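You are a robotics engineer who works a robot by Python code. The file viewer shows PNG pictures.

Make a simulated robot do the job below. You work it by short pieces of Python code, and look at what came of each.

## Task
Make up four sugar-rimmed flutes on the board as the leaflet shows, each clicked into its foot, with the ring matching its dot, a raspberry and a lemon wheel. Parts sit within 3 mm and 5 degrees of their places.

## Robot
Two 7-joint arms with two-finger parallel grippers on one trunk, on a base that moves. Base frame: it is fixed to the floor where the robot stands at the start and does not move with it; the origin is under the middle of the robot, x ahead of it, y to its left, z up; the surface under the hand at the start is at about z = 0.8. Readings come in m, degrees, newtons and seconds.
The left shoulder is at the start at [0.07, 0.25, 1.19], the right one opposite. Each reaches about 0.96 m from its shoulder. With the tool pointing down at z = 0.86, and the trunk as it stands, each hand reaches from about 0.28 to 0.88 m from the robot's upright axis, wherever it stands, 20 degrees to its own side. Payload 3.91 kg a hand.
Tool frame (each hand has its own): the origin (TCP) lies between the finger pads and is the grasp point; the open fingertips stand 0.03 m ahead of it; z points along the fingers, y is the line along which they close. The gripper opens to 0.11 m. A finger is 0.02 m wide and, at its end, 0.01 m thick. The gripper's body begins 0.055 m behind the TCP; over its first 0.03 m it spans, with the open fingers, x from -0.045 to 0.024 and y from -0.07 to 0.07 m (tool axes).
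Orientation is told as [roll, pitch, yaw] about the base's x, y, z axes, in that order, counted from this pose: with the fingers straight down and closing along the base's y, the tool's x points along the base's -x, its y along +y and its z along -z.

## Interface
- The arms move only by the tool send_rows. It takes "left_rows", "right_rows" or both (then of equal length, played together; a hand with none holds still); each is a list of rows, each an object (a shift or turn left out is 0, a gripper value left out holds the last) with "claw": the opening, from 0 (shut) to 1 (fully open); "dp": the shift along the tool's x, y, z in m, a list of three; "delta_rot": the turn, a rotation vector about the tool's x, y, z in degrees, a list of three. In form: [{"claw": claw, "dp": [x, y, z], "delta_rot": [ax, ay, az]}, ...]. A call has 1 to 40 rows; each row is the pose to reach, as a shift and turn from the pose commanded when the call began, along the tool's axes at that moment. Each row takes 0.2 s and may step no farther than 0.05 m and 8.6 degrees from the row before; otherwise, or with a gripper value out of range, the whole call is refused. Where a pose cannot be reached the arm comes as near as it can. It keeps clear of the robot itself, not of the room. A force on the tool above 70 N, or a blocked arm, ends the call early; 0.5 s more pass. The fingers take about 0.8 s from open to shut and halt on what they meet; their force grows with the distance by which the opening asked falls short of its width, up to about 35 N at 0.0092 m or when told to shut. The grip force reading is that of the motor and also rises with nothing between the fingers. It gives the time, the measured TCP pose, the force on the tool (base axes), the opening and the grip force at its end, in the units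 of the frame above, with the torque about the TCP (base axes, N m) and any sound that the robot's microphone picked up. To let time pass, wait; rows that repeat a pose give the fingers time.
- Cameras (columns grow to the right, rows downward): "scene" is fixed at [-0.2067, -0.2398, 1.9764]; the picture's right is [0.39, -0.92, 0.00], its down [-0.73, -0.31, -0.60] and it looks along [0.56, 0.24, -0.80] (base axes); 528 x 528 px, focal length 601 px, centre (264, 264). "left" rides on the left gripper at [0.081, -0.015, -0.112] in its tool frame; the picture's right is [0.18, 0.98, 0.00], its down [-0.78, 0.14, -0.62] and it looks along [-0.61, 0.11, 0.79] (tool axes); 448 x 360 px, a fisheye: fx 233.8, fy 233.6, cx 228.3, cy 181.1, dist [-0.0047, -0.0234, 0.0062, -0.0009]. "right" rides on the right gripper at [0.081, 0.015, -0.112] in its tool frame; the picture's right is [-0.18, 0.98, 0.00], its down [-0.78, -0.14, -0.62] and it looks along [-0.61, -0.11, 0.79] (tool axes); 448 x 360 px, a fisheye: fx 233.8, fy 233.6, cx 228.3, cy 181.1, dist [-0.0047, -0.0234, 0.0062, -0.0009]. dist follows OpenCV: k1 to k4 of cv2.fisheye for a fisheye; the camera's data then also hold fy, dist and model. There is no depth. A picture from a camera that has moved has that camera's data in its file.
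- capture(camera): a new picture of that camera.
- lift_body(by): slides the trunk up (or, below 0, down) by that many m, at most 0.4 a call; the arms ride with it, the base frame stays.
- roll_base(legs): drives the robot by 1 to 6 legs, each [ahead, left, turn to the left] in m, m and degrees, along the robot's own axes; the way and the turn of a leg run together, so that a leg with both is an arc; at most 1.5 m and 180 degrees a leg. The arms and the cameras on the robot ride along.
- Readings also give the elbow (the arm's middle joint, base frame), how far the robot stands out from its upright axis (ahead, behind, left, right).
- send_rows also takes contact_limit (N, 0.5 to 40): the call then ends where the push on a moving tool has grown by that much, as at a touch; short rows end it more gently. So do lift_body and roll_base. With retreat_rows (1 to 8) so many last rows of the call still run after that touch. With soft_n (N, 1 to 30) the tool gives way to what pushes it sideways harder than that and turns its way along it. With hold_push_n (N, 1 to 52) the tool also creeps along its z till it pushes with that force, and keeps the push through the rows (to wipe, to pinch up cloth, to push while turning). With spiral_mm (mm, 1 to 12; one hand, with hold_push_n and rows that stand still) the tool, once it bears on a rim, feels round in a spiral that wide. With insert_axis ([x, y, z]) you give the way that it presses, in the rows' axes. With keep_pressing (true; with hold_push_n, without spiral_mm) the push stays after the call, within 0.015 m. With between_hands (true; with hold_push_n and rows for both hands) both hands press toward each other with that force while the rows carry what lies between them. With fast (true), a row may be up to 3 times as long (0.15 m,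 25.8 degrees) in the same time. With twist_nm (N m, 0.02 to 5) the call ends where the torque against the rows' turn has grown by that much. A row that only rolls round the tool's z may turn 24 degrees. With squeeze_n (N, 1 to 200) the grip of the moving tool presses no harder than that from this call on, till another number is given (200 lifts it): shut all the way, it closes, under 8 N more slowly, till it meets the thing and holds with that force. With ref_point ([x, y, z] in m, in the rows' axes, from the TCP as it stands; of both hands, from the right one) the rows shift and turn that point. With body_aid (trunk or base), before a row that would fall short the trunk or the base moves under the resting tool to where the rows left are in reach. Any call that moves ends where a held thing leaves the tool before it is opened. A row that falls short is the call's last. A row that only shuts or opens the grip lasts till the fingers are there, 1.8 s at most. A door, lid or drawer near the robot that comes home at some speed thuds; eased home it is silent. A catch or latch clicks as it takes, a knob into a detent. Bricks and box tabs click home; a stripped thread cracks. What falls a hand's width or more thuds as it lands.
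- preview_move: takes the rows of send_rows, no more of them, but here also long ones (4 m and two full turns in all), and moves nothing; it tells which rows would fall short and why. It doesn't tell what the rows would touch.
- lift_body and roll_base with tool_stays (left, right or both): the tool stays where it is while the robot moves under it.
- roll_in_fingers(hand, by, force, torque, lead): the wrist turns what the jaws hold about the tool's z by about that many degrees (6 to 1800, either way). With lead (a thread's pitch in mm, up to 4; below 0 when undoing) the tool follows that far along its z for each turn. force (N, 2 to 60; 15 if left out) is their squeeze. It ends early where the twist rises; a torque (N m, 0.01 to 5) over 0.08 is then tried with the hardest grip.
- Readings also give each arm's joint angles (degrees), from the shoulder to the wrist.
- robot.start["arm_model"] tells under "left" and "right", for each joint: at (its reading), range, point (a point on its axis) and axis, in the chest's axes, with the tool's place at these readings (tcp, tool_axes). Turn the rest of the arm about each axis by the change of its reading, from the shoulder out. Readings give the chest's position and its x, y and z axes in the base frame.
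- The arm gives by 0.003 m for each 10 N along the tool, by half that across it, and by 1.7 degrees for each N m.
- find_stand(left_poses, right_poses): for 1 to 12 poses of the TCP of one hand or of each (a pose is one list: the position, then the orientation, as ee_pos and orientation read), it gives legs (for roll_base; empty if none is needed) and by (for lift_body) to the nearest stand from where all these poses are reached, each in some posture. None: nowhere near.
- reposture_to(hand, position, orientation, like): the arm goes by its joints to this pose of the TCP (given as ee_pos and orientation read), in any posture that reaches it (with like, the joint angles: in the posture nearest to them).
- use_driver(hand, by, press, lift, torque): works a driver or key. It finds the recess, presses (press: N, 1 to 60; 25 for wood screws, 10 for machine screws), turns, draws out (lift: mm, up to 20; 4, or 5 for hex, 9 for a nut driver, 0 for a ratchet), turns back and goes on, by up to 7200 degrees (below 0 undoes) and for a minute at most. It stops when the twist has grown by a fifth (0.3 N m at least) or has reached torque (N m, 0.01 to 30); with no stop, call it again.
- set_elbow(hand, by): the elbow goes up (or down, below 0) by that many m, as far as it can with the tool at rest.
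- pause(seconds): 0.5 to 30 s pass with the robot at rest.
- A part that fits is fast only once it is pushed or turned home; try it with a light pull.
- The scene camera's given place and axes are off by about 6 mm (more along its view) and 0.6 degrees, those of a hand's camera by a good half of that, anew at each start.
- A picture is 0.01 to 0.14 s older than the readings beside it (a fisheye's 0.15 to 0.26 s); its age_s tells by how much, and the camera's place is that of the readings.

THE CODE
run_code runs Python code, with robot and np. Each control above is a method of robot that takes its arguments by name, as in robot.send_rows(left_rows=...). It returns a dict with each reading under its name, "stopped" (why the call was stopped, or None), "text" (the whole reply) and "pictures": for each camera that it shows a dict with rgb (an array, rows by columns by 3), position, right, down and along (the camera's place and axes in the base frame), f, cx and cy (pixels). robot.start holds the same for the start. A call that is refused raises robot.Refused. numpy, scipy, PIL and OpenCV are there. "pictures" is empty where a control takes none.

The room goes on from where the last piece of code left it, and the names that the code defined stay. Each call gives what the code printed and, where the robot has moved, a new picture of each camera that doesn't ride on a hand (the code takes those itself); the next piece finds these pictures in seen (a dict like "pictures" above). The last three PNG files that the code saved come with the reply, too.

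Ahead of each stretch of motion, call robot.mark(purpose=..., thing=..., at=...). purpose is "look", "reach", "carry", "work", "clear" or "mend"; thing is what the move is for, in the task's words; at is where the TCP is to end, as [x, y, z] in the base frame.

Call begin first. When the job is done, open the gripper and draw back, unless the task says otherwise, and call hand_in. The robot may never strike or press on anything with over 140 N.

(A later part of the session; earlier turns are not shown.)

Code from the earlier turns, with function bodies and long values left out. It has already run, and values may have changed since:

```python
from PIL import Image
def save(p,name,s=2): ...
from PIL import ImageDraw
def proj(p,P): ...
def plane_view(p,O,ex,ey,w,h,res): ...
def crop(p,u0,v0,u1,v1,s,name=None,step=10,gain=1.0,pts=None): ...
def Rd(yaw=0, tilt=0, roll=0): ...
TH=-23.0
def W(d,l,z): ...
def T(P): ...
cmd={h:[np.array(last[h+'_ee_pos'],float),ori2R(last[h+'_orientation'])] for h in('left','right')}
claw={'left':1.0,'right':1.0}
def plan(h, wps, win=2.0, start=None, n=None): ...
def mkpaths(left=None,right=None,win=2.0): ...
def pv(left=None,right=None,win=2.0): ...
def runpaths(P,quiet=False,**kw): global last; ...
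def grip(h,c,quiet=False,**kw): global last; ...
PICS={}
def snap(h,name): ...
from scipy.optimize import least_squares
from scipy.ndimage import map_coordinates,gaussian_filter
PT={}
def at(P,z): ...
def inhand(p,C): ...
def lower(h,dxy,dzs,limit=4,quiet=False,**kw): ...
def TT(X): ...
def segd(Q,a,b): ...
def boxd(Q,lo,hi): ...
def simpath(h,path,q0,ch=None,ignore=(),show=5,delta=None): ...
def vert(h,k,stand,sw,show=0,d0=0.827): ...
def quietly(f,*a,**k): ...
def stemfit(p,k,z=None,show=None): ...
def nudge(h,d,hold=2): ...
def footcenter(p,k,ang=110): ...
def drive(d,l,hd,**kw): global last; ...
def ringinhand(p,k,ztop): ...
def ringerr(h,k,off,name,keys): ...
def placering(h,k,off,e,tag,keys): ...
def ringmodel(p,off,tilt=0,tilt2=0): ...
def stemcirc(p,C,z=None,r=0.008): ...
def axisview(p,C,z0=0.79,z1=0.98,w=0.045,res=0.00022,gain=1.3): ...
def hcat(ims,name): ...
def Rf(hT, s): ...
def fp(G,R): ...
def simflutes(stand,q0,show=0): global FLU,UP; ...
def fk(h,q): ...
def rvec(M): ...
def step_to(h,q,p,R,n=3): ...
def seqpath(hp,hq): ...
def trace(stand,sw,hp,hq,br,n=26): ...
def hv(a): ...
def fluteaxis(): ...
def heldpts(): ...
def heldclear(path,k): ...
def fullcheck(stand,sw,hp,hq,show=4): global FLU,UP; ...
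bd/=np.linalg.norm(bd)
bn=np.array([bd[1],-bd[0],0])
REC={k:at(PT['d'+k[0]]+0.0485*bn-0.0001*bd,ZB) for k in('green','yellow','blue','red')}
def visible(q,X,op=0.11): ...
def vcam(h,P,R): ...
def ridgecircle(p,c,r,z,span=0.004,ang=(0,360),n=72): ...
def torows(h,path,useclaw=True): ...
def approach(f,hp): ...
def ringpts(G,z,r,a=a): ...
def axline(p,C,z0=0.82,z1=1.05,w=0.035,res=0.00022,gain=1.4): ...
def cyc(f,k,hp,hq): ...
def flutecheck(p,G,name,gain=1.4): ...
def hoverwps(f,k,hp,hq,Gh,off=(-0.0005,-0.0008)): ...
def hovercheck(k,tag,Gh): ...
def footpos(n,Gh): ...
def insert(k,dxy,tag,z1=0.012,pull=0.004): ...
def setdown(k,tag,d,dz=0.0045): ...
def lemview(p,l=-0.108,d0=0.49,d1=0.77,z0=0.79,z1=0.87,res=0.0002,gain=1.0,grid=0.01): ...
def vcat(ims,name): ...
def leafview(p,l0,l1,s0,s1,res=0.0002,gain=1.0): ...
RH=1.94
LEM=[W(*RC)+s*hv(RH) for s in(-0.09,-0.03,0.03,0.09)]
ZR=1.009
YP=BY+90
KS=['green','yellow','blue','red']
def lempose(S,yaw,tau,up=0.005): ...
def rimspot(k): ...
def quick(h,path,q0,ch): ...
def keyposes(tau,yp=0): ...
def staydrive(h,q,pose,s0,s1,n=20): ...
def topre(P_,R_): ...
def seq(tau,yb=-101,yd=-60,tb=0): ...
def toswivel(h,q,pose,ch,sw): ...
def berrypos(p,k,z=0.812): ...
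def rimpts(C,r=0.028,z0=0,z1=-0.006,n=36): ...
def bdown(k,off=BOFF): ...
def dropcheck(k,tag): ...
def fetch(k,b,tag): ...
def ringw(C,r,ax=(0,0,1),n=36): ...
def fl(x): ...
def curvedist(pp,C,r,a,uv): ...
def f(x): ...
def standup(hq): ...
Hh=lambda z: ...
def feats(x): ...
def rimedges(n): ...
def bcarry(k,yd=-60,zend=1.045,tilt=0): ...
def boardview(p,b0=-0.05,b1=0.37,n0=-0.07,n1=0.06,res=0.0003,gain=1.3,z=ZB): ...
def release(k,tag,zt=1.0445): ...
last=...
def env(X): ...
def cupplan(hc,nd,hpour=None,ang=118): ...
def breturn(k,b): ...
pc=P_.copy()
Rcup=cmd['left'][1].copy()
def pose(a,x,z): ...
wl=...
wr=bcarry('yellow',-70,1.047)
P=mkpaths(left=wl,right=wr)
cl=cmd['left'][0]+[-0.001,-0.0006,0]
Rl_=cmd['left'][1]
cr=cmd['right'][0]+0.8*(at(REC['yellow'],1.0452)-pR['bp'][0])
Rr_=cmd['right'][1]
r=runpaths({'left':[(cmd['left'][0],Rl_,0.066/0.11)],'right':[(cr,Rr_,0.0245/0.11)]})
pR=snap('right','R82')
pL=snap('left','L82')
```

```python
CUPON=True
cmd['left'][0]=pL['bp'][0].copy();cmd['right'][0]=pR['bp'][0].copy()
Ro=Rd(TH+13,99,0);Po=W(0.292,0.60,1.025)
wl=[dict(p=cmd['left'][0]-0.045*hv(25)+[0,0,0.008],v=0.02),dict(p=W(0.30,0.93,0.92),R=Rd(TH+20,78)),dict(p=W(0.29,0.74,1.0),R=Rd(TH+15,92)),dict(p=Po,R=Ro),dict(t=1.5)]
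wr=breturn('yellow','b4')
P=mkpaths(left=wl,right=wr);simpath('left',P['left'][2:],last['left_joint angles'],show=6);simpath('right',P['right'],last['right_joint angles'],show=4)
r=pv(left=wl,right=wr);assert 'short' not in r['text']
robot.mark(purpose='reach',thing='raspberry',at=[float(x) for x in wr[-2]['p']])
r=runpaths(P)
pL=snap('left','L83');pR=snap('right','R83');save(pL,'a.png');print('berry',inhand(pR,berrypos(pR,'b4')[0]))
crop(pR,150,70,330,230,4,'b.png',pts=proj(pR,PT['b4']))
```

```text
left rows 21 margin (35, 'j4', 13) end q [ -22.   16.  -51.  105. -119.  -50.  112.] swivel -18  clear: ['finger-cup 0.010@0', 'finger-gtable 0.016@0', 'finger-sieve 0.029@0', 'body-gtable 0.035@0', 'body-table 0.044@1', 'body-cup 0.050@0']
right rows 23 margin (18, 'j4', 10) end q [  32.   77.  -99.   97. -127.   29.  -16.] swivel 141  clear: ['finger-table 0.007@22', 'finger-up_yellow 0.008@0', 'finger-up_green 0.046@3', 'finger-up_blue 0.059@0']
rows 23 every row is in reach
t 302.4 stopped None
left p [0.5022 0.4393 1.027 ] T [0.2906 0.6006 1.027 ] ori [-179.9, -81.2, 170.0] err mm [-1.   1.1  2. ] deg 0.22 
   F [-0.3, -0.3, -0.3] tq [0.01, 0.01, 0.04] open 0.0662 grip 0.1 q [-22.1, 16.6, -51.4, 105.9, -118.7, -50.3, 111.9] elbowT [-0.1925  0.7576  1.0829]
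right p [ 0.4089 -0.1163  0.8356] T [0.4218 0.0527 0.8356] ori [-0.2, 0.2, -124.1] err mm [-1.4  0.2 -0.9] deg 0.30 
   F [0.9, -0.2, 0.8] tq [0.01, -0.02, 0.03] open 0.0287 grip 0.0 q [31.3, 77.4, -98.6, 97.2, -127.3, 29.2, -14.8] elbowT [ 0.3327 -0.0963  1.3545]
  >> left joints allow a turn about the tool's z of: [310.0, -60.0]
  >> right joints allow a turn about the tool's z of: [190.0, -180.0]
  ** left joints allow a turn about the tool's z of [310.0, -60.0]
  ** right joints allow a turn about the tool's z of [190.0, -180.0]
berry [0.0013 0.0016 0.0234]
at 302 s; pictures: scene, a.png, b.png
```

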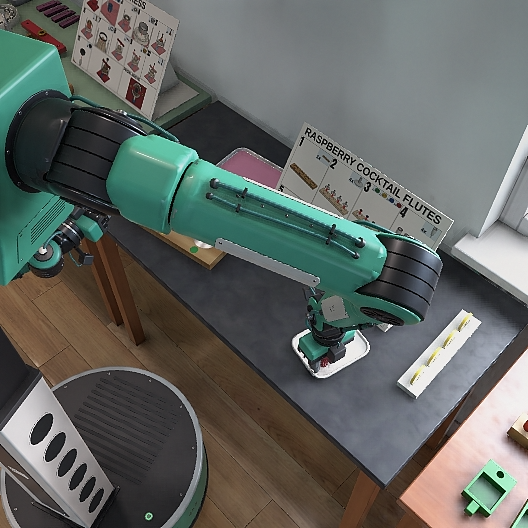

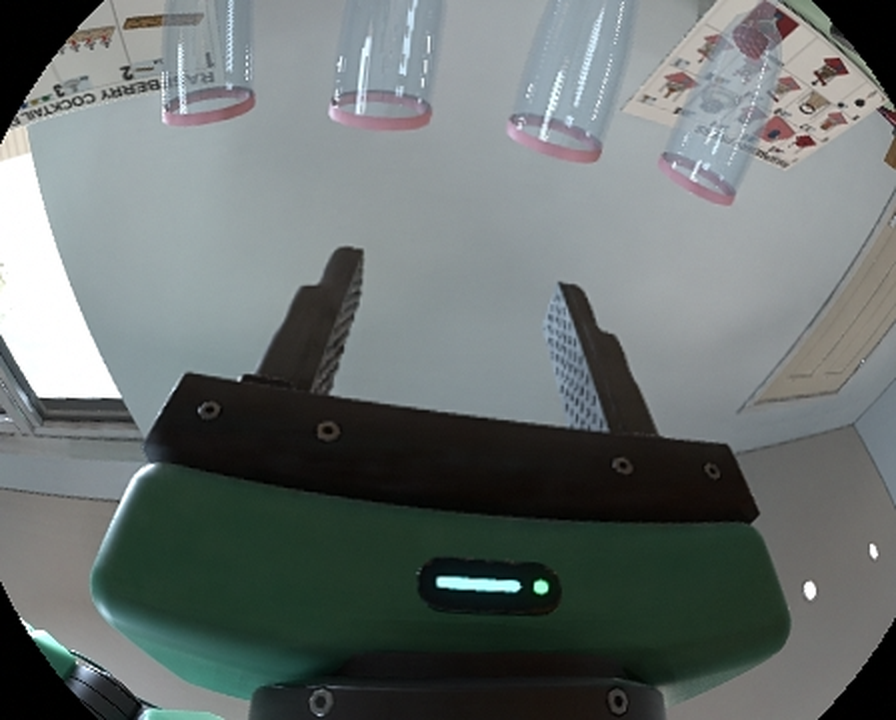

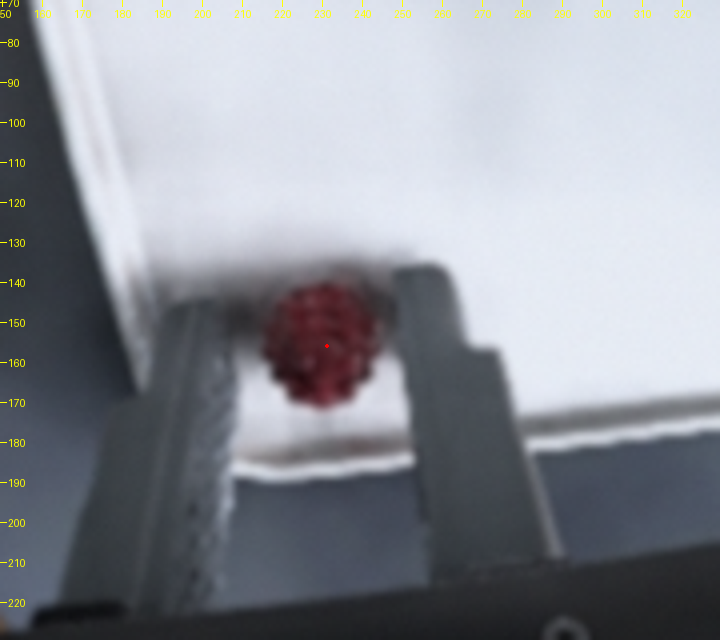

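```python
robot.mark(purpose='reach',thing='raspberry',at=[float(x) for x in cmd['right'][0]])
r=grip('right',0.0168,squeeze_n=2);assert 0.017<r['right_opening']<0.021
cmd['right'][0]=pR['bp'][0].copy()
Rk=Rd(TH-95);p0=cmd['right'][0]
wr=[dict(p=at(p0,0.865),v=0.02),dict(p=W(0.45,0.22,0.99),R=Rd(TH-99)),dict(p=W(0.478,0.40,1.085),R=Rk),dict(p=at(REC['green'],1.075),v=0.03),dict(p=at(REC['green'],1.046),v=0.010),dict(t=1.2)]
P=mkpaths(right=wr);simpath('right',P['right'],last['right_joint angles'],show=4);print([np.round((x[0]-at(REC['green'],1.039))*1000).tolist() for x in P['right'][-10:]])
r=pv(right=wr);assert 'short' not in r['text']
robot.mark(purpose='carry',thing='raspberry',at=[float(x) for x in wr[-2]['p']])
r=runpaths(P);dropcheck('green','84')
```

```text
t 303.4 stopped None
right p [ 0.4096 -0.1166  0.8349] T [0.4226 0.0527 0.8349] ori [-0.1, 0.1, -124.1] err mm [-0.7 -0.1 -1.6] deg 0.17 
   F [-0.7, -0.3, -0.1] tq [0.0, 0.0, 0.01] open 0.0197 grip 2.4 q [31.3, 77.4, -98.5, 97.4, -127.7, 29.5, -14.4] elbowT [ 0.3327 -0.0963  1.3545]
  >> right joints allow a turn about the tool's z of: [190.0, -180.0]
  ** left_mean force [-0.04, 0.03, -0.21]
  ** right_mean force [0.08, -0.02, 0.02]
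  ** right joints allow a turn about the tool's z of [190.0, -180.0]
right rows 20 margin (19, 'j4', 8) end q [  57.   40.  -85.  114. -120.   86.   10.] swivel 78  clear: ['finger-up_green 0.006@18', 'finger-table 0.010@0', 'finger-up_yellow 0.058@15', 'body-up_green 0.091@18']
[[-45.0, -115.0, 26.0], [-27.0, -83.0, 40.0], [-16.0, -53.0, 43.0], [-7.0, -25.0, 39.0], [-2.0, -5.0, 34.0], [0.0, 0.0, 25.0], [0.0, 0.0, 15.0], [0.0, 0.0, 9.0], [0.0, 0.0, 7.0], [0.0, 0.0, 7.0]]
rows 20 every row is in reach
t 307.8 stopped None
right p [0.6234 0.2621 1.0462] T [0.4714 0.4848 1.0462] ori [-0.1, 0.0, -118.5] err mm [ 2.8 -1.3  0.2] deg 0.51 
   F [-0.4, -0.3, -0.5] tq [-0.01, -0.01, 0.02] open 0.0197 grip 2.7 q [57.7, 40.2, -85.7, 114.4, -119.2, 84.9, 10.7] elbowT [0.4834 0.1175 1.2801]
  >> right joints allow a turn about the tool's z of: [190.0, -190.0]
  ** right joints allow a turn about the tool's z of [190.0, -190.0]
rim centre in hand [-0.0005 -0.0027  0.0377]
at 308 s; pictures: scene, a.png
```

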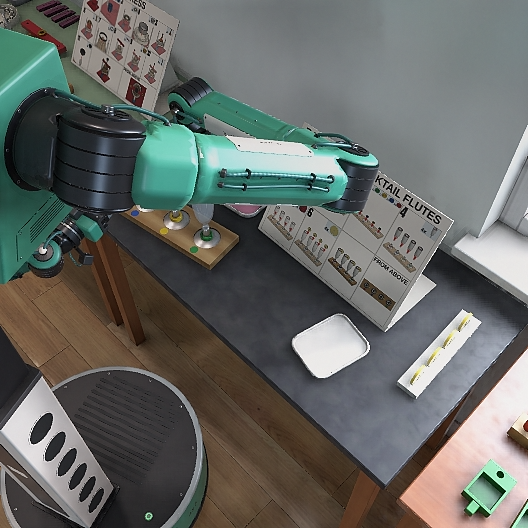

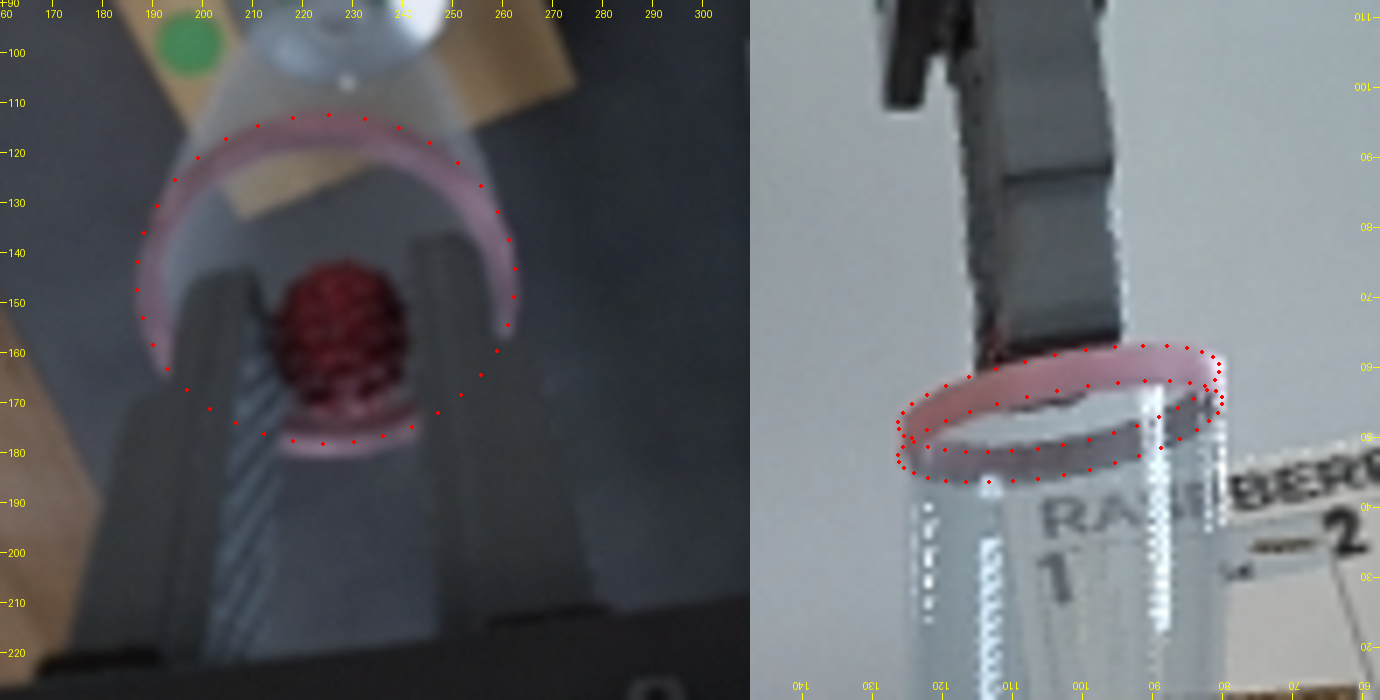

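```python
release('green','84',1.0452)
TAU=-10;UPG=0.0065
def lemreach(i,frm):
    a=lempose(LEM[i],TH+RH-180,TAU,UPG);y0=np.degrees(np.arctan2(cmd['right'][1][0,1]*-1,cmd['right'][1][1,1]))-TH;y1=RH-180
    Y=lambda s:Rd(TH+y0+(y1-y0)*s,TAU)
    w=[dict(p=at(cmd['right'][0],1.068),v=0.011),dict(p=at(cmd['right'][0],1.095),v=0.025)]
    d=T(LEM[i])[0]
    w+=[dict(p=W(0.50,0.33,1.095),R=Y(0.35)),dict(p=W(0.52+0.1*(d-0.54),-0.02-0.2*(d-0.54),1.0),R=Y(0.85),c=0.024),dict(p=a['p']+[0,0,0.065],R=a['R']),dict(p=a['p']+[0,0,0.025],v=0.02),dict(p=a['p']+[0,0,0.004],v=0.012),dict(p=a['p'],v=0.004),dict(t=1.2)]
    return w
def lemcarry(i,k,p0,hover=0.034):
    b=lempose(rimspot(k),YP-180,TAU,UPG);y0=RH-180;y1=YP-180-TH;Y=lambda s:Rd(TH+y0+(y1-y0)*s,TAU);d=T(LEM[i])[0]
    w=[dict(p=p0+[0,0,0.02],v=0.01),dict(p=p0+[0,0,0.06],v=0.03),dict(p=W(0.52+0.1*(d-0.54),-0.02-0.2*(d-0.54),1.0),R=Y(0.15)),dict(p=W(0.50,0.30 if k=='green' else 0.36,1.115),R=Y(0.7))]
    return w+[dict(p=b['p']-0.03*bd+[0,0,0.07],R=b['R']),dict(p=b['p']+[0,0,0.055],v=0.022),dict(p=b['p']+[0,0,hover],v=0.010),dict(t=1.5)]
_env1=env
def env(X):
    D=_env1(X);Q=TT(X);D['rack']=boxd(Q,[0.50,-0.138,0.8],[0.756,-0.076,0.815]);return D
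ZR=1.010
sv=(cmd['right'],claw['right']);q=np.array(last['right_joint angles'])
for i,k in enumerate(KS[::-1]):
    w=lemreach(i,k);P=plan('right',w);q,_,_=simpath('right',P,q,show=5);cmd['right']=[P[-1][0],P[-1][1]];claw['right']=0.05
    w=lemcarry(i,k,P[-1][0])+[dict(p=lempose(rimspot(k),YP-180,TAU,UPG)['p'])];P=plan('right',w);q,_,_=simpath('right',P,q,show=5);cmd['right']=[P[-1][0],P[-1][1]];claw['right']=0.15
cmd['right'],claw['right']=sv
```

```text
t 308.4 stopped None
right p [0.6213 0.2627 1.0454] T [0.4693 0.4846 1.0454] ori [-0.2, 0.0, -118.5] err mm [ 2.8 -1.4  0.6] deg 0.54 
   F [-0.3, -0.1, -0.6] tq [-0.02, 0.0, -0.02] open 0.0243 grip 0.1 q [57.6, 40.2, -85.7, 114.5, -119.3, 84.9, 10.8] elbowT [0.4856 0.1201 1.2802]
  >> right joints allow a turn about the tool's z of: [190.0, -190.0]
  >> heard: thud
  ** right joints allow a turn about the tool's z of [190.0, -190.0]
  ** heard thud
right rows 26 margin (17, 'j4', 7) end q [ 31.  82. -94.  74. -77.  18.   5.] swivel 145  clear: ['finger-up_green 0.007@0', 'finger-rack 0.024@24', 'finger-table 0.039@24', 'finger-up_yellow 0.058@0', 'body-up_green 0.092@0']
right rows 32 margin (17, 'j4', 14) end q [  60.    6.  -86.   86. -120.   79.    1.] swivel 69  clear: ['finger-up_red 0.007@31', 'finger-rack 0.026@0', 'finger-up_blue 0.032@31', 'finger-table 0.041@0', 'finger-up_green 0.073@16']
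right rows 32 margin (18, 'j4', 13) end q [ 32.  76. -88.  64. -73.  26.  -2.] swivel 136  clear: ['finger-up_red 0.008@0', 'finger-rack 0.024@30', 'finger-up_blue 0.032@0', 'finger-table 0.039@30', 'finger-up_green 0.054@8']
right rows 30 margin (17, 'j4', 14) end q [  58.   20.  -84.  100. -121.   79.    0.] swivel 71  clear: ['finger-up_blue 0.007@29', 'finger-rack 0.026@0', 'finger-up_yellow 0.032@29', 'finger-table 0.041@0', 'finger-up_green 0.074@17']
right rows 31 margin (18, 'j4', 11) end q [ 34.  69. -81.  52. -72.  34.  -9.] swivel 126  clear: ['finger-up_blue 0.008@0', 'finger-rack 0.024@29', 'finger-up_yellow 0.032@0', 'finger-table 0.039@29', 'finger-up_green 0.054@5']
right rows 29 margin (17, 'j4', 16) end q [  54.   34.  -82.  110. -121.   79.   -4.] swivel 73  clear: ['finger-up_yellow 0.007@28', 'finger-rack 0.026@0', 'finger-up_green 0.032@28', 'finger-table 0.041@0', 'body-leaf 0.058@1']
right rows 30 margin (18, 'j4', 9) end q [ 38.  59. -74.  32. -73.  44. -19.] swivel 114  clear: ['finger-up_yellow 0.008@0', 'finger-rack 0.024@28', 'finger-up_green 0.032@0', 'finger-table 0.039@28', 'body-leaf 0.049@21']
right rows 28 margin (16, 'j4', 16) end q [  48.   48.  -76.  117. -120.   77.  -12.] swivel 77  clear: ['finger-up_green 0.007@27', 'finger-rack 0.026@0', 'finger-table 0.041@0', 'body-leaf 0.048@4', 'wrist-leaf 0.062@0']
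at 309 s; pictures: scene, b.png, a.png
```

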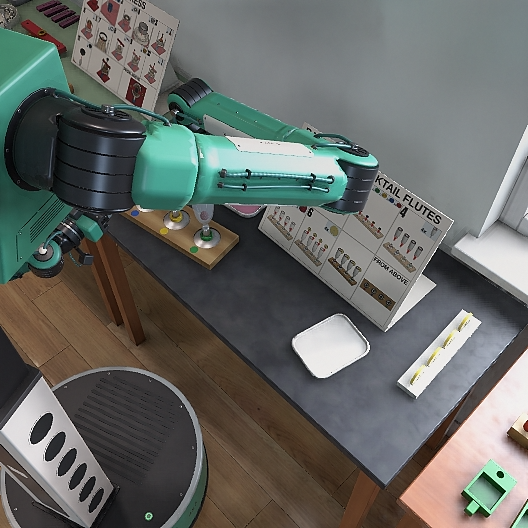

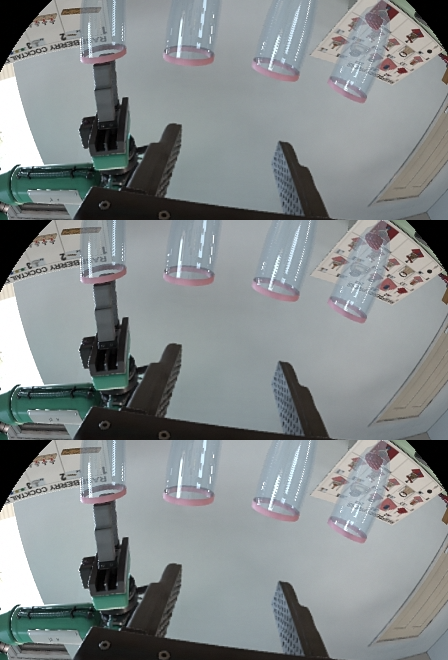

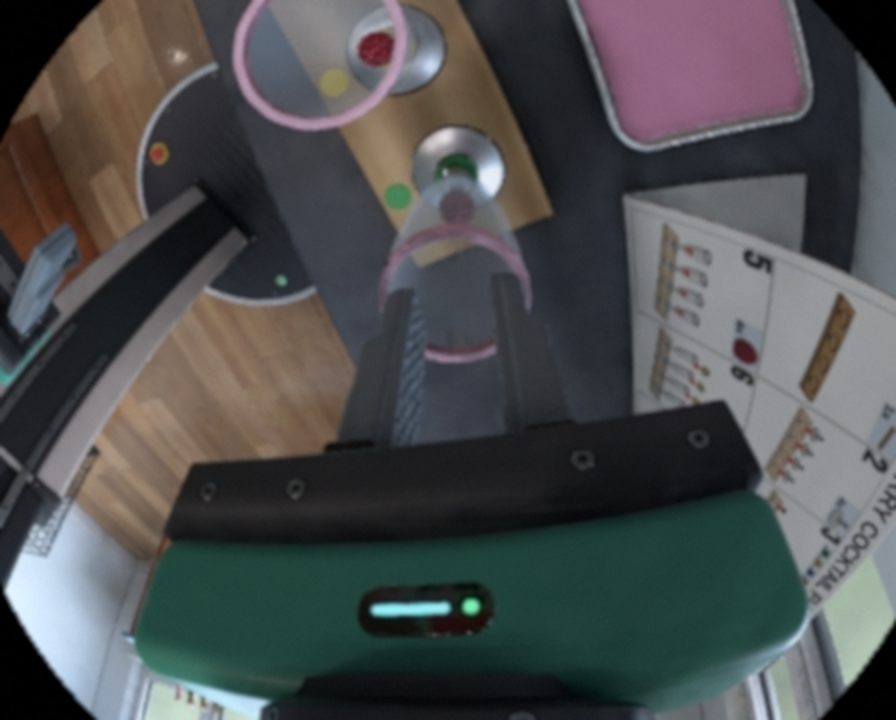

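```python
TAUS=[0,0,-5,-10];TAU=TAUS[0]
cmd['right']=[PICS['Rr84']['bp'][0].copy(),PICS['Rr84']['bp'][1].copy()]
def wheelpts(S,yaw,half=0.003):
    e=np.array([np.cos(np.radians(yaw)),np.sin(np.radians(yaw)),0]);n=np.array([-e[1],e[0],0]);C=S-[0,0,0.005]
    return np.vstack([ringw(C+s*half*n,0.024,n,28) for s in(-1,1)])
def lemfetch(i,tag):
    w=lemreach(i,None);P=mkpaths(right=w);simpath('right',P['right'],last['right_joint angles'],show=5)
    r=pv(right=w);assert 'short' not in r['text']
    robot.mark(purpose='reach',thing='lemon wheel',at=[float(x) for x in w[-2]['p']])
    r=runpaths(P)
    pR=snap('right','R'+tag);pL=snap('left','L'+tag);print('slit end in hand',inhand(pR,LEM[i]))
    hcat([crop(pR,170,80,290,225,6),crop(pR,170,80,290,225,6,pts=proj(pR,wheelpts(LEM[i],TH+RH)))],'a.png');save(pR,'b.png');crop(pL,40,0,420,150,3,'c.png')
lemfetch(0,'85')
```

```text
right rows 26 margin (20, 'j4', 7) end q [ 33.  79. -92.  69. -74.  33.   0.] swivel 140  clear: ['finger-up_green 0.008@0', 'finger-rack 0.025@24', 'finger-table 0.040@24', 'finger-up_yellow 0.058@0', 'body-up_green 0.093@0']
rows 26 every row is in reach
t 314.0 stopped None
right p [ 0.4564 -0.3117  0.8684] T [ 0.5419 -0.1086  0.8684] ori [-0.2, 0.3, 159.5] err mm [ 3.9  0.  -1.9] deg 0.67 
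   F [0.6, 0.9, 0.3] tq [0.0, -0.01, 0.0] open 0.0243 grip 0.0 q [35.3, 79.4, -94.2, 69.7, -73.4, 32.2, -0.2] elbowT [ 0.3311 -0.0998  1.3702]
  >> right joints allow a turn about the tool's z of: [170.0, -170.0]
  ** right joints allow a turn about the tool's z of [170.0, -170.0]
slit end in hand [-0.0042  0.0018  0.0348]
at 314 s; pictures: scene, a.png, b.png, c.png
```

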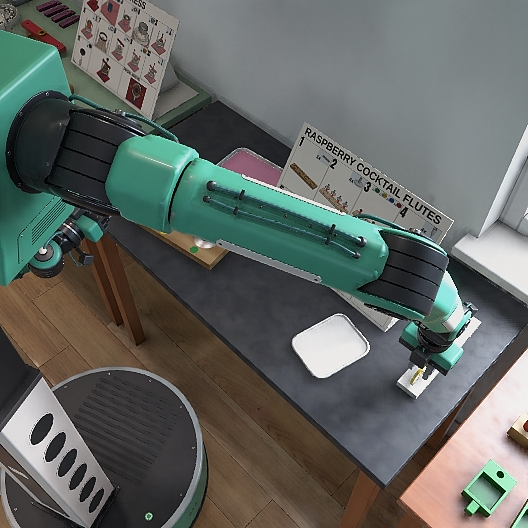

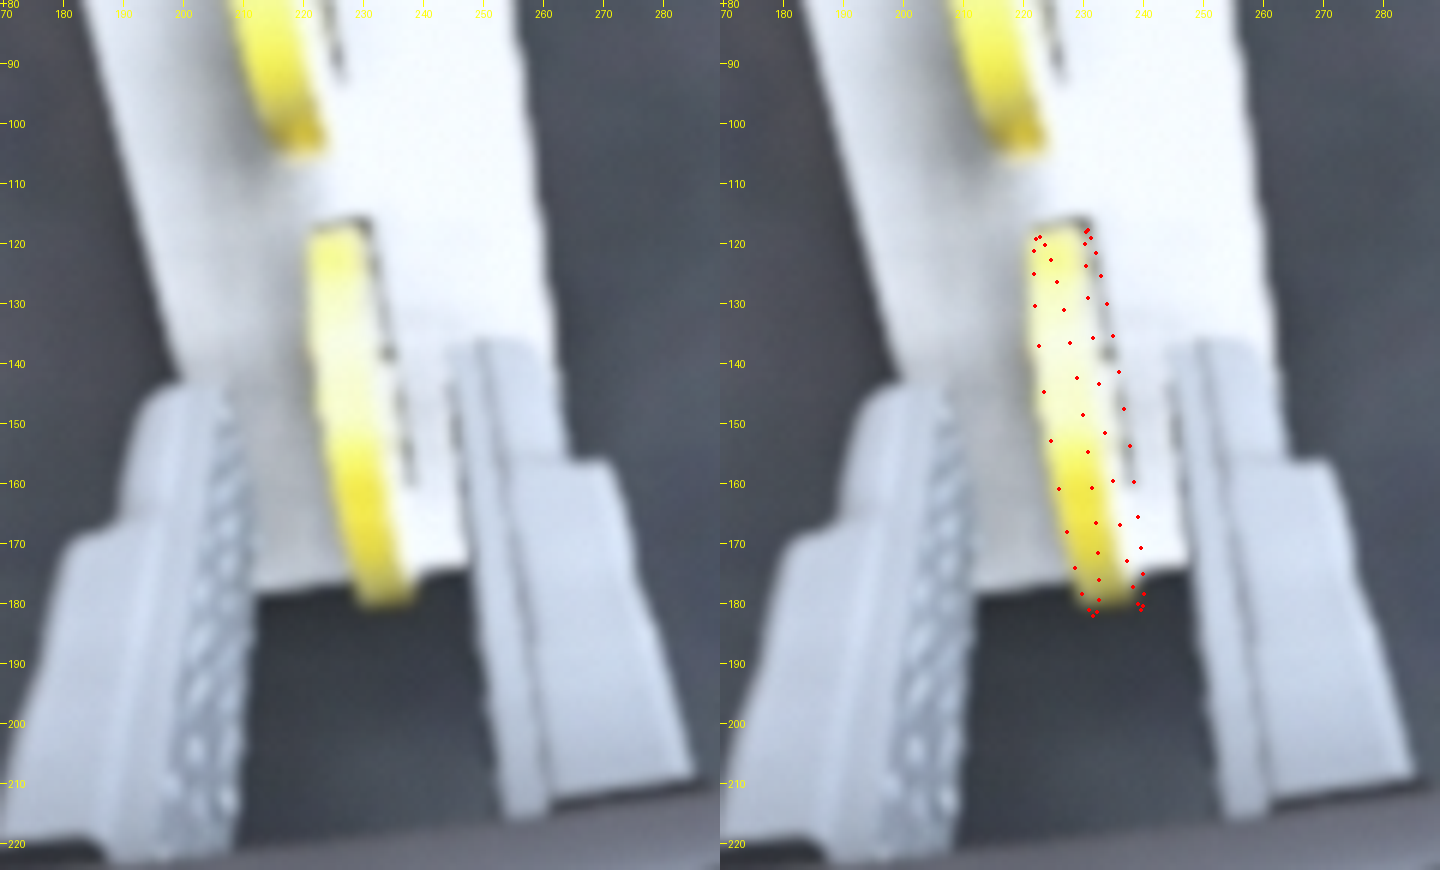

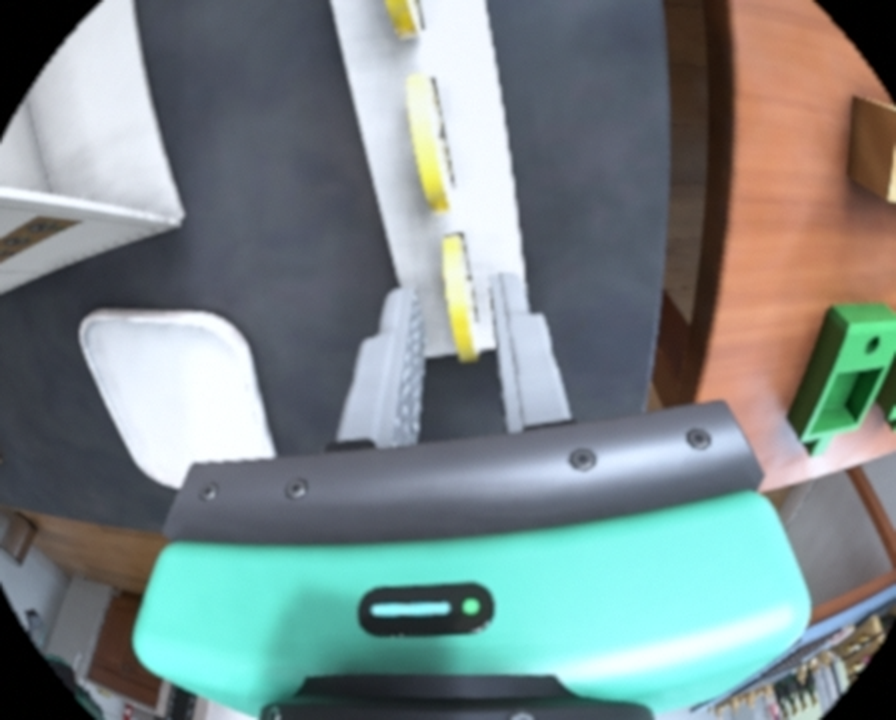

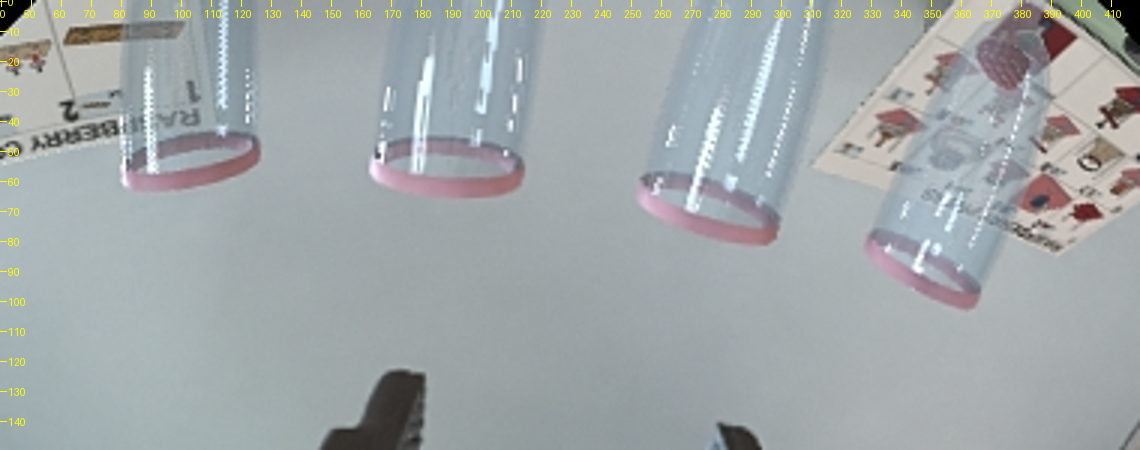

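```python
def lemgrip(d,tag):
    c=cmd['right'][0]+cmd['right'][1]@np.array(d);R_=cmd['right'][1]
    r=runpaths({'right':[(c,R_,0.017/0.11),(c,R_,0.013/0.11),(c,R_,0.0015/0.11)]},squeeze_n=9)
    pR=snap('right','R'+tag);return pR
pR=lemgrip([-0.003,0.0008,-0.0012],'86');print(inhand(pR,LEM[0]))
hcat([crop(pR,170,80,290,225,6),crop(pR,170,80,290,225,6,pts=proj(pR,wheelpts(LEM[0],TH+RH)))],'a.png')
```

```text
t 315.5 stopped None
right p [ 0.4541 -0.3118  0.8697] T [ 0.5398 -0.1096  0.8697] ori [-0.4, 0.0, 159.5] err mm [ 4.7 -0.4 -1.8] deg 0.69 
   F [-0.5, 0.8, 0.8] tq [-0.01, 0.0, 0.02] open 0.0052 grip 12.6 q [35.1, 79.7, -94.1, 69.9, -72.9, 32.5, -0.8] elbowT [ 0.3334 -0.1003  1.3706]
  >> right joints allow a turn about the tool's z of: [170.0, -170.0]
  ** left_mean force [-0.19, 0.21, 0.05]
  ** right_mean force [0.09, -0.04, -0.07]
  ** right joints allow a turn about the tool's z of [170.0, -170.0]
[-0.0013  0.0007  0.0361]
at 316 s; pictures: scene, a.png
```

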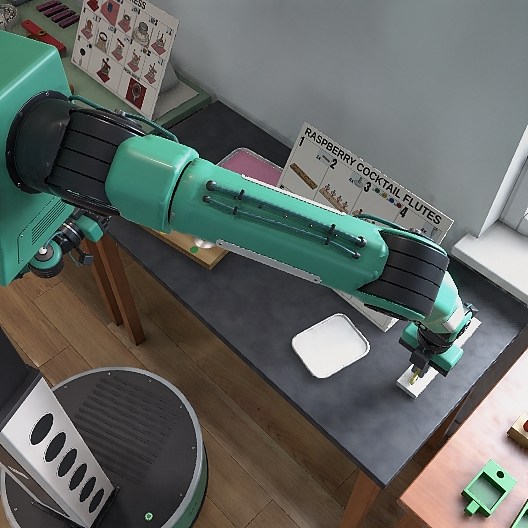

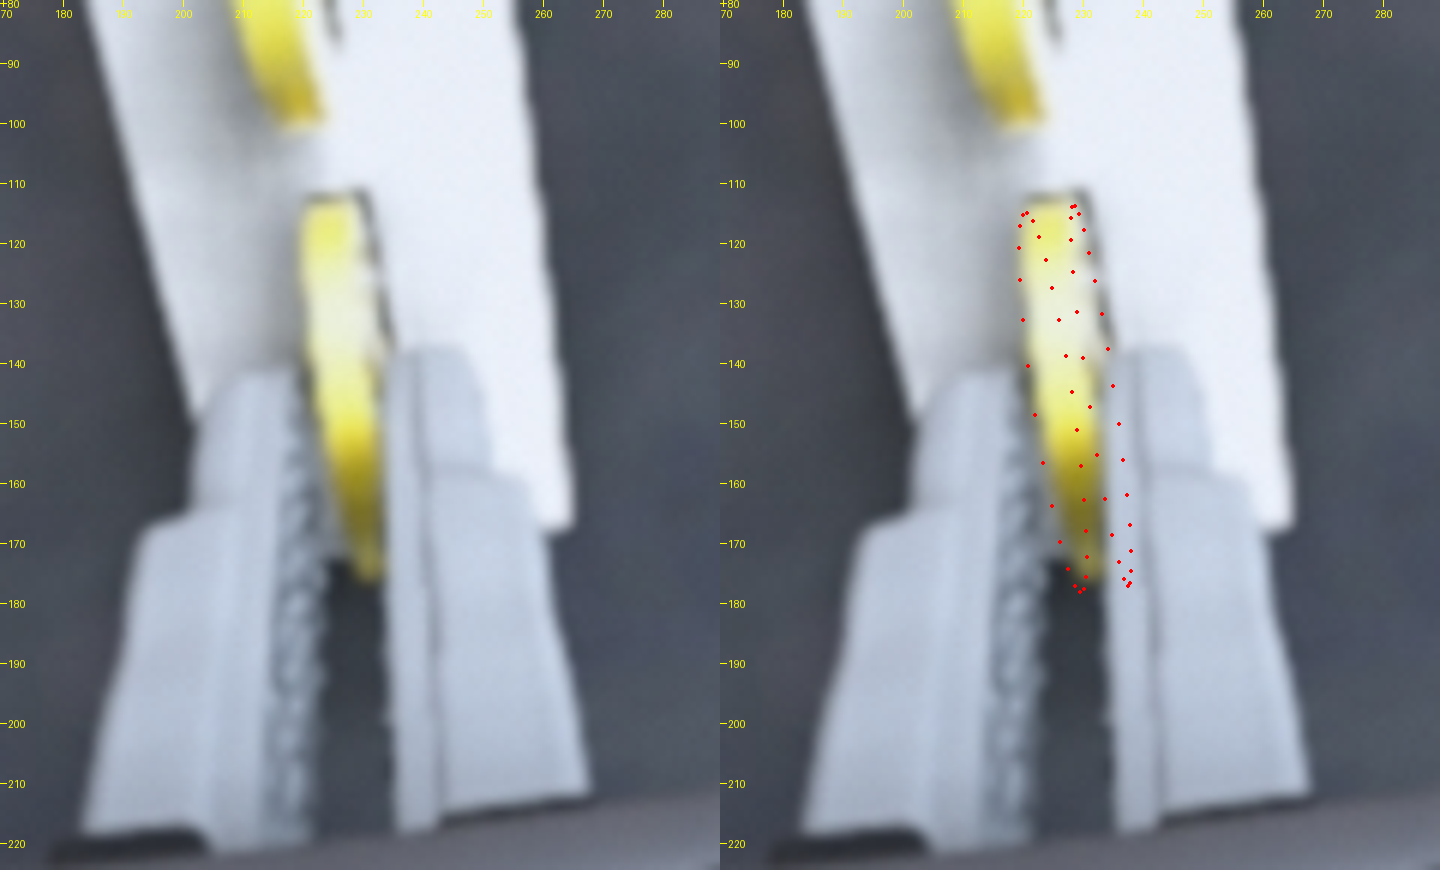

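```python
def sideview(p,C,w=0.05,z0=-0.035,z1=0.075,res=0.00014,gain=1.15,pts=None):
    O=C+w*bd+[0,0,z1];im=plane_view(p,O,-bd,[0,0,-1],int(2*w/res),int((z1-z0)/res),res);im=Image.fromarray(np.clip(im*gain,0,255).astype(np.uint8));d=ImageDraw.Draw(im)
    for z in np.arange(-0.03,z1,0.01):
        for x in np.arange(-0.04,0.041,0.01): u,v=(w+x)/res,(z1-z)/res;d.ellipse([u-1,v-1,u+1,v+1],fill=(0,0,255))
    for y in range(0,im.height,10): d.line([w/res,y,w/res,y+2],fill=(255,0,0))
    return im
def lemlook(k,tag):
    pR=snap('right','R'+tag);pL=snap('left','L'+tag);S=rimspot(k);P_,R_=pR['bp']
    print('slit end - rim spot (n,b,z)',np.round(np.array([(P_+R_@SH-S)@bn,(P_+R_@SH-S)@bd,(P_+R_@SH-S)[2]])*1000,1),'yaw err %.1f'%np.degrees(np.arcsin(R_[:,0]@bn)),'lean %.1f'%np.degrees(np.arcsin(R_[2,1])))
    hcat([sideview(pL,S),crop(pR,165,75,295,205,6,gain=1.3,pts=proj(pR,np.vstack([ringw(at(REC[k],ZR),0.028),S])))],'a.png');return pR,pL
def lemgo(i,k,tag):
    w=lemcarry(i,k,cmd['right'][0]);P=mkpaths(right=w);simpath('right',P['right'],last['right_joint angles'],show=5)
    r=pv(right=w);assert 'short' not in r['text']
    robot.mark(purpose='carry',thing='lemon wheel',at=[float(x) for x in w[-2]['p']])
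    r=runpaths(P);return lemlook(k,tag)
SH=np.array([-0.0003,0,0.036])
pR,pL=lemgo(0,'red','87');save(pL,'b.png')
```

```text
right rows 31 margin (20, 'j4', 15) end q [  65.    1.  -87.   82. -115.   89.    2.] swivel 72  clear: ['finger-rack 0.029@0', 'finger-up_blue 0.041@29', 'finger-up_red 0.041@29', 'finger-table 0.044@0', 'finger-up_green 0.075@16']
rows 31 every row is in reach
t 322.5 stopped None
right p [0.6858 0.5296 1.0817] T [0.4244 0.7555 1.0817] ori [0.4, 0.2, -103.6] err mm [-0.5  0.7  1.2] deg 0.53 
   F [0.3, 0.3, 0.1] tq [-0.02, 0.0, 0.01] open 0.0052 grip 10.6 q [65.5, 1.2, -86.6, 83.9, -115.2, 89.9, 3.3] elbowT [0.484  0.3858 1.285 ]
  >> right joints allow a turn about the tool's z of: [190.0, -180.0]
  ** right joints allow a turn about the tool's z of [190.0, -180.0]
slit end - rim spot (n,b,z) [-0.7  0.4 35.7] yaw err -0.3 lean 0.4
at 323 s; pictures: scene, a.png, b.png
```

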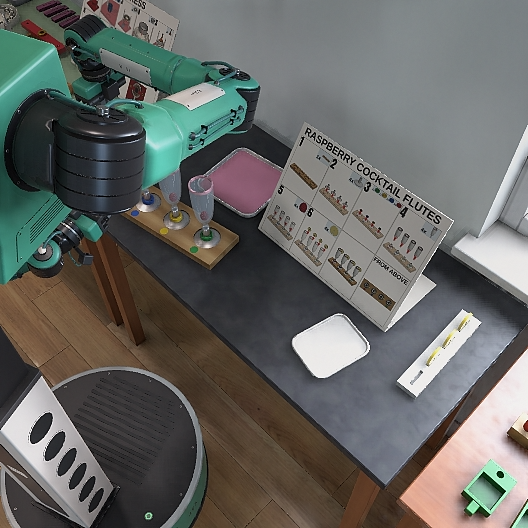

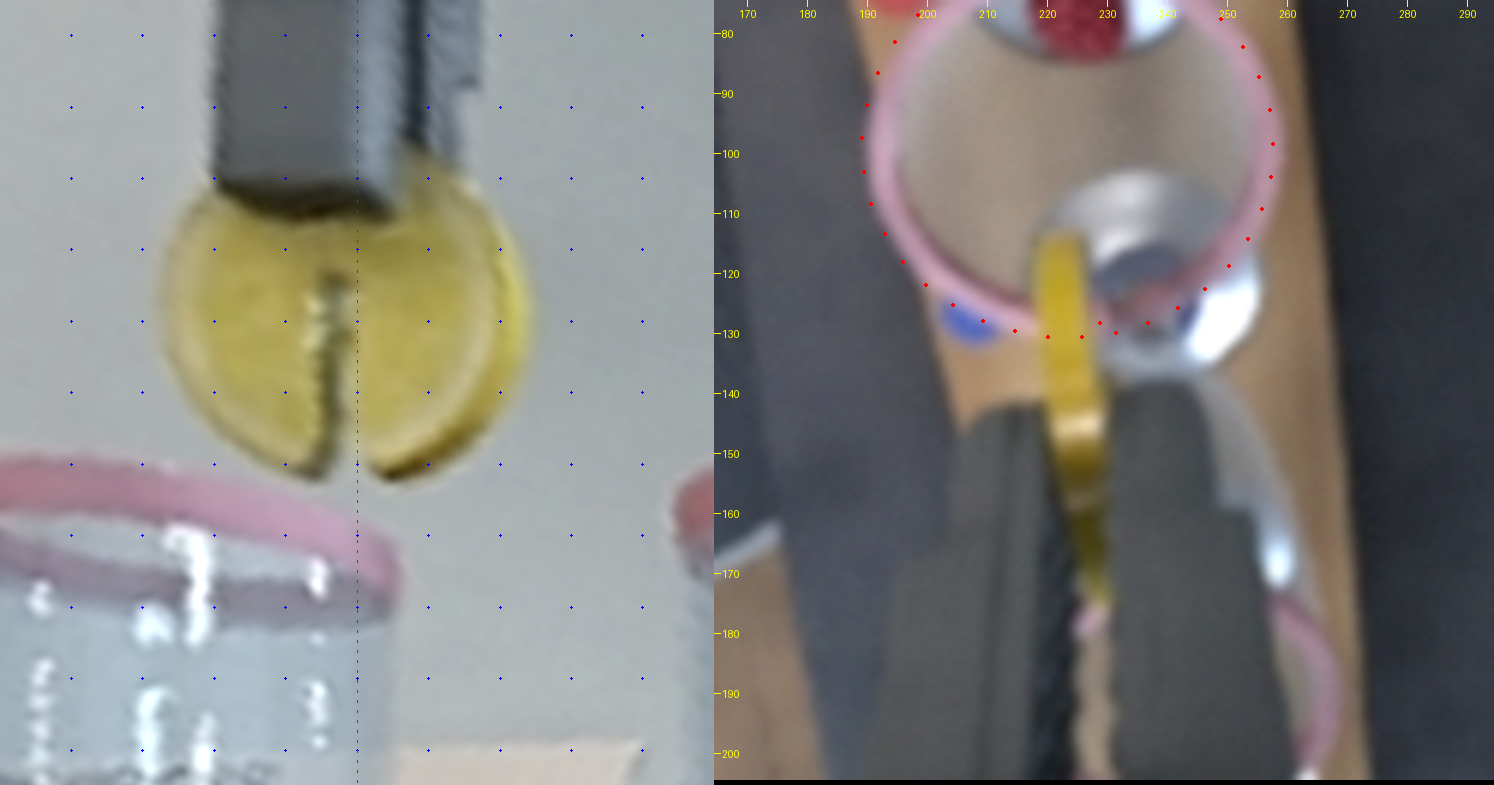

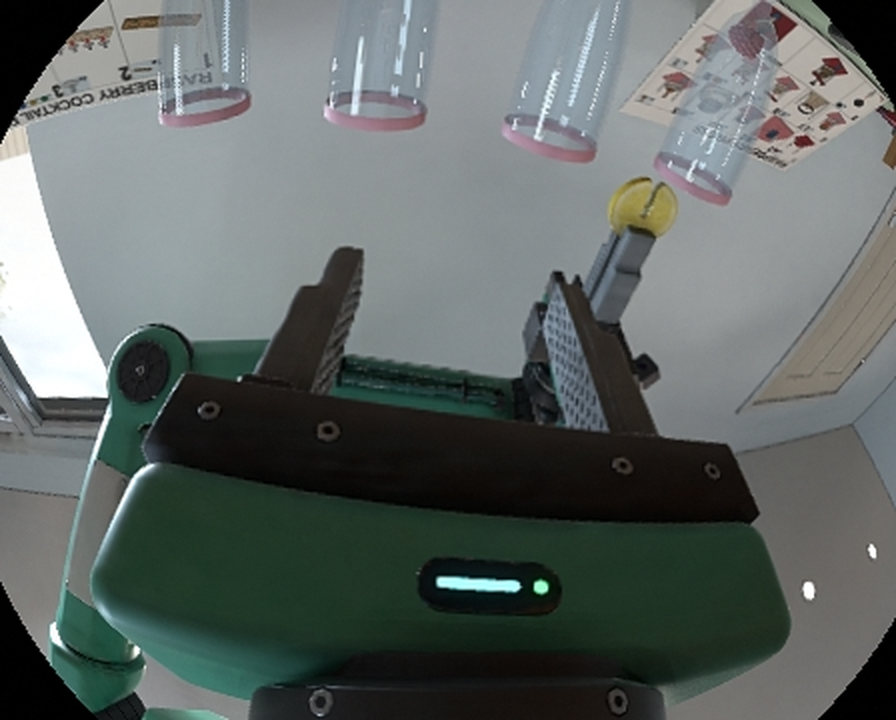

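```python
def rimfit(p,k,z=None,excl=None):
    z=z or ZR-0.003;im=p['rgb'].astype(float);g=gaussian_filter((im[...,0]+im[...,2])/2-im[...,1],0.5);c=REC[k][:2].copy();r=0.026
    for it in range(3):
        t=np.linspace(0,2*np.pi,90,endpoint=False);rs=r+np.linspace(-0.006,0.006,49)
        P=np.stack([c[0]+np.cos(t)[:,None]*rs,c[1]+np.sin(t)[:,None]*rs,np.full((90,49),z)],-1);uv=proj(p,P)
        v=map_coordinates(g,[uv[...,1],uv[...,0]],order=3,mode='nearest');bg=np.linspace(v[:,:4].mean(1),v[:,-4:].mean(1),49).T;v=v-bg
        pk=v.max(1);ok=(pk>0.55*np.percentile(pk,75))&(abs(bg).max(1)<0.7*pk);w=np.clip(v-0.4*pk[:,None],0,None);rc=(w*rs).sum(1)/(w.sum(1)+1e-9)
        E=c+np.c_[np.cos(t),np.sin(t)]*rc[:,None];f=lambda x:np.linalg.norm(E[ok]-x[:2],axis=1)-x[2]
        s=least_squares(f,np.r_[c,r],loss='cauchy',f_scale=0.0003,x_scale=0.001);c=s.x[:2];r=s.x[2]
    return np.r_[c,ZR],r,int(ok.sum()),np.median(abs(s.fun))
def aim(k,tag):
    p=PICS['R'+tag];C,r,n,res=rimfit(p,k);P_,R_=p['bp'];e=P_+R_@SH-(C-0.026*bd)
    print(k,'rim centre - recess (n,b)',np.round(np.array([(C-REC[k])@bn,(C-REC[k])@bd])*1000,1),'r %.4f n %d res %.5f'%(r,n,res),'| slit - wall (n,b,z)',np.round(np.array([e@bn,e@bd,e[2]])*1000,1));return e,C
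e,C=aim('red','87')
for n,k in(('R64','red'),('Rr74','blue'),('R82','yellow'),('R82','blue'),('Rr84','green'),('Rr84','yellow'),('Rr74','red')):
    C2,r,nn,res=rimfit(PICS[n],k);print(n,k,np.round(np.array([(C2-REC[k])@bn,(C2-REC[k])@bd])*1000,1),round(r,4),nn,round(res,5))
```

```text
red rim centre - recess (n,b) [ 0.8 -0.6] r 0.0266 n 59 res 0.00010 | slit - wall (n,b,z) [-1.5  1.  35.7]
R64 red [ 0.8 -2.2] 0.0268 53 0.00013
Rr74 blue [-0.7  0.8] 0.0271 60 0.00011
R82 yellow [-0.9  1.1] 0.0264 61 0.00013
R82 blue [-0.   1.3] 0.0268 59 6e-05
Rr84 green [-1.6 -2.1] 0.0268 56 0.00016
Rr84 yellow [-0.7  1. ] 0.0266 58 7e-05
Rr74 red [-4.5  4.6] 0.0268 90 0.0001
at 323 s; pictures: none, as the robot has not moved
```

```python
def lemdown(k,tag,dn,db,dz):
    d=dn*bn+db*bd;line=cmd['right'][0]+d;R_=cmd['right'][1].copy()
    robot.mark(purpose='work',thing='lemon wheel',at=[float(x) for x in line-[0,0,dz]])
    zs=list(np.linspace(0.002,dz-0.003,int(np.ceil((dz-0.005)/0.005))+1))+[dz-0.001,dz,dz,dz]
    r=lower('right',d[:2],zs,limit=2.5)
    if r['stopped']: cmd['right']=[at(line,cmd['right'][0][2]),R_]
    pR,pL=lemlook(k,tag);aim(k,tag);return r
r=lemdown('red','88',0.0015,-0.0004,0.034)
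```

```text
t 324.9 stopped stopped in row 10 (right hand): the force on the tool changed by as much as was asked; the commanded pose now lies on the row's line, as far along as the tool got
right p [0.685  0.528  1.0495] T [0.4242 0.7537 1.0495] ori [0.4, 0.1, -103.6] err mm [-2.6 -0.1  3. ] deg 0.50 
   F [0.4, 0.3, 0.5] tq [-0.01, 0.0, -0.02] open 0.0052 grip 11.2 q [63.4, 1.0, -88.4, 81.4, -116.9, 86.9, 2.2] elbowT [0.4739 0.3871 1.2703]
  >> right joints allow a turn about the tool's z of: [190.0, -180.0]
  >> stopped in row 10 (right hand): the force on the tool changed by as much as was asked; the commanded pose now lies on the row's line, as far along as the tool got
  ** right joints allow a turn about the tool's z of [190.0, -180.0]
  ** stopped in row 10 (right hand) the force on the tool changed by as much as was asked; the commanded pose now lies on the row's line, as far along as the tool got
slit end - rim spot (n,b,z) [-0.9 -0.9  3.5] yaw err -0.3 lean 0.4
red rim centre - recess (n,b) [-0.8 -2.3] r 0.0269 n 52 res 0.00007 | slit - wall (n,b,z) [-0.1  1.5  3.5]
at 325 s; pictures: scene, a.png
```

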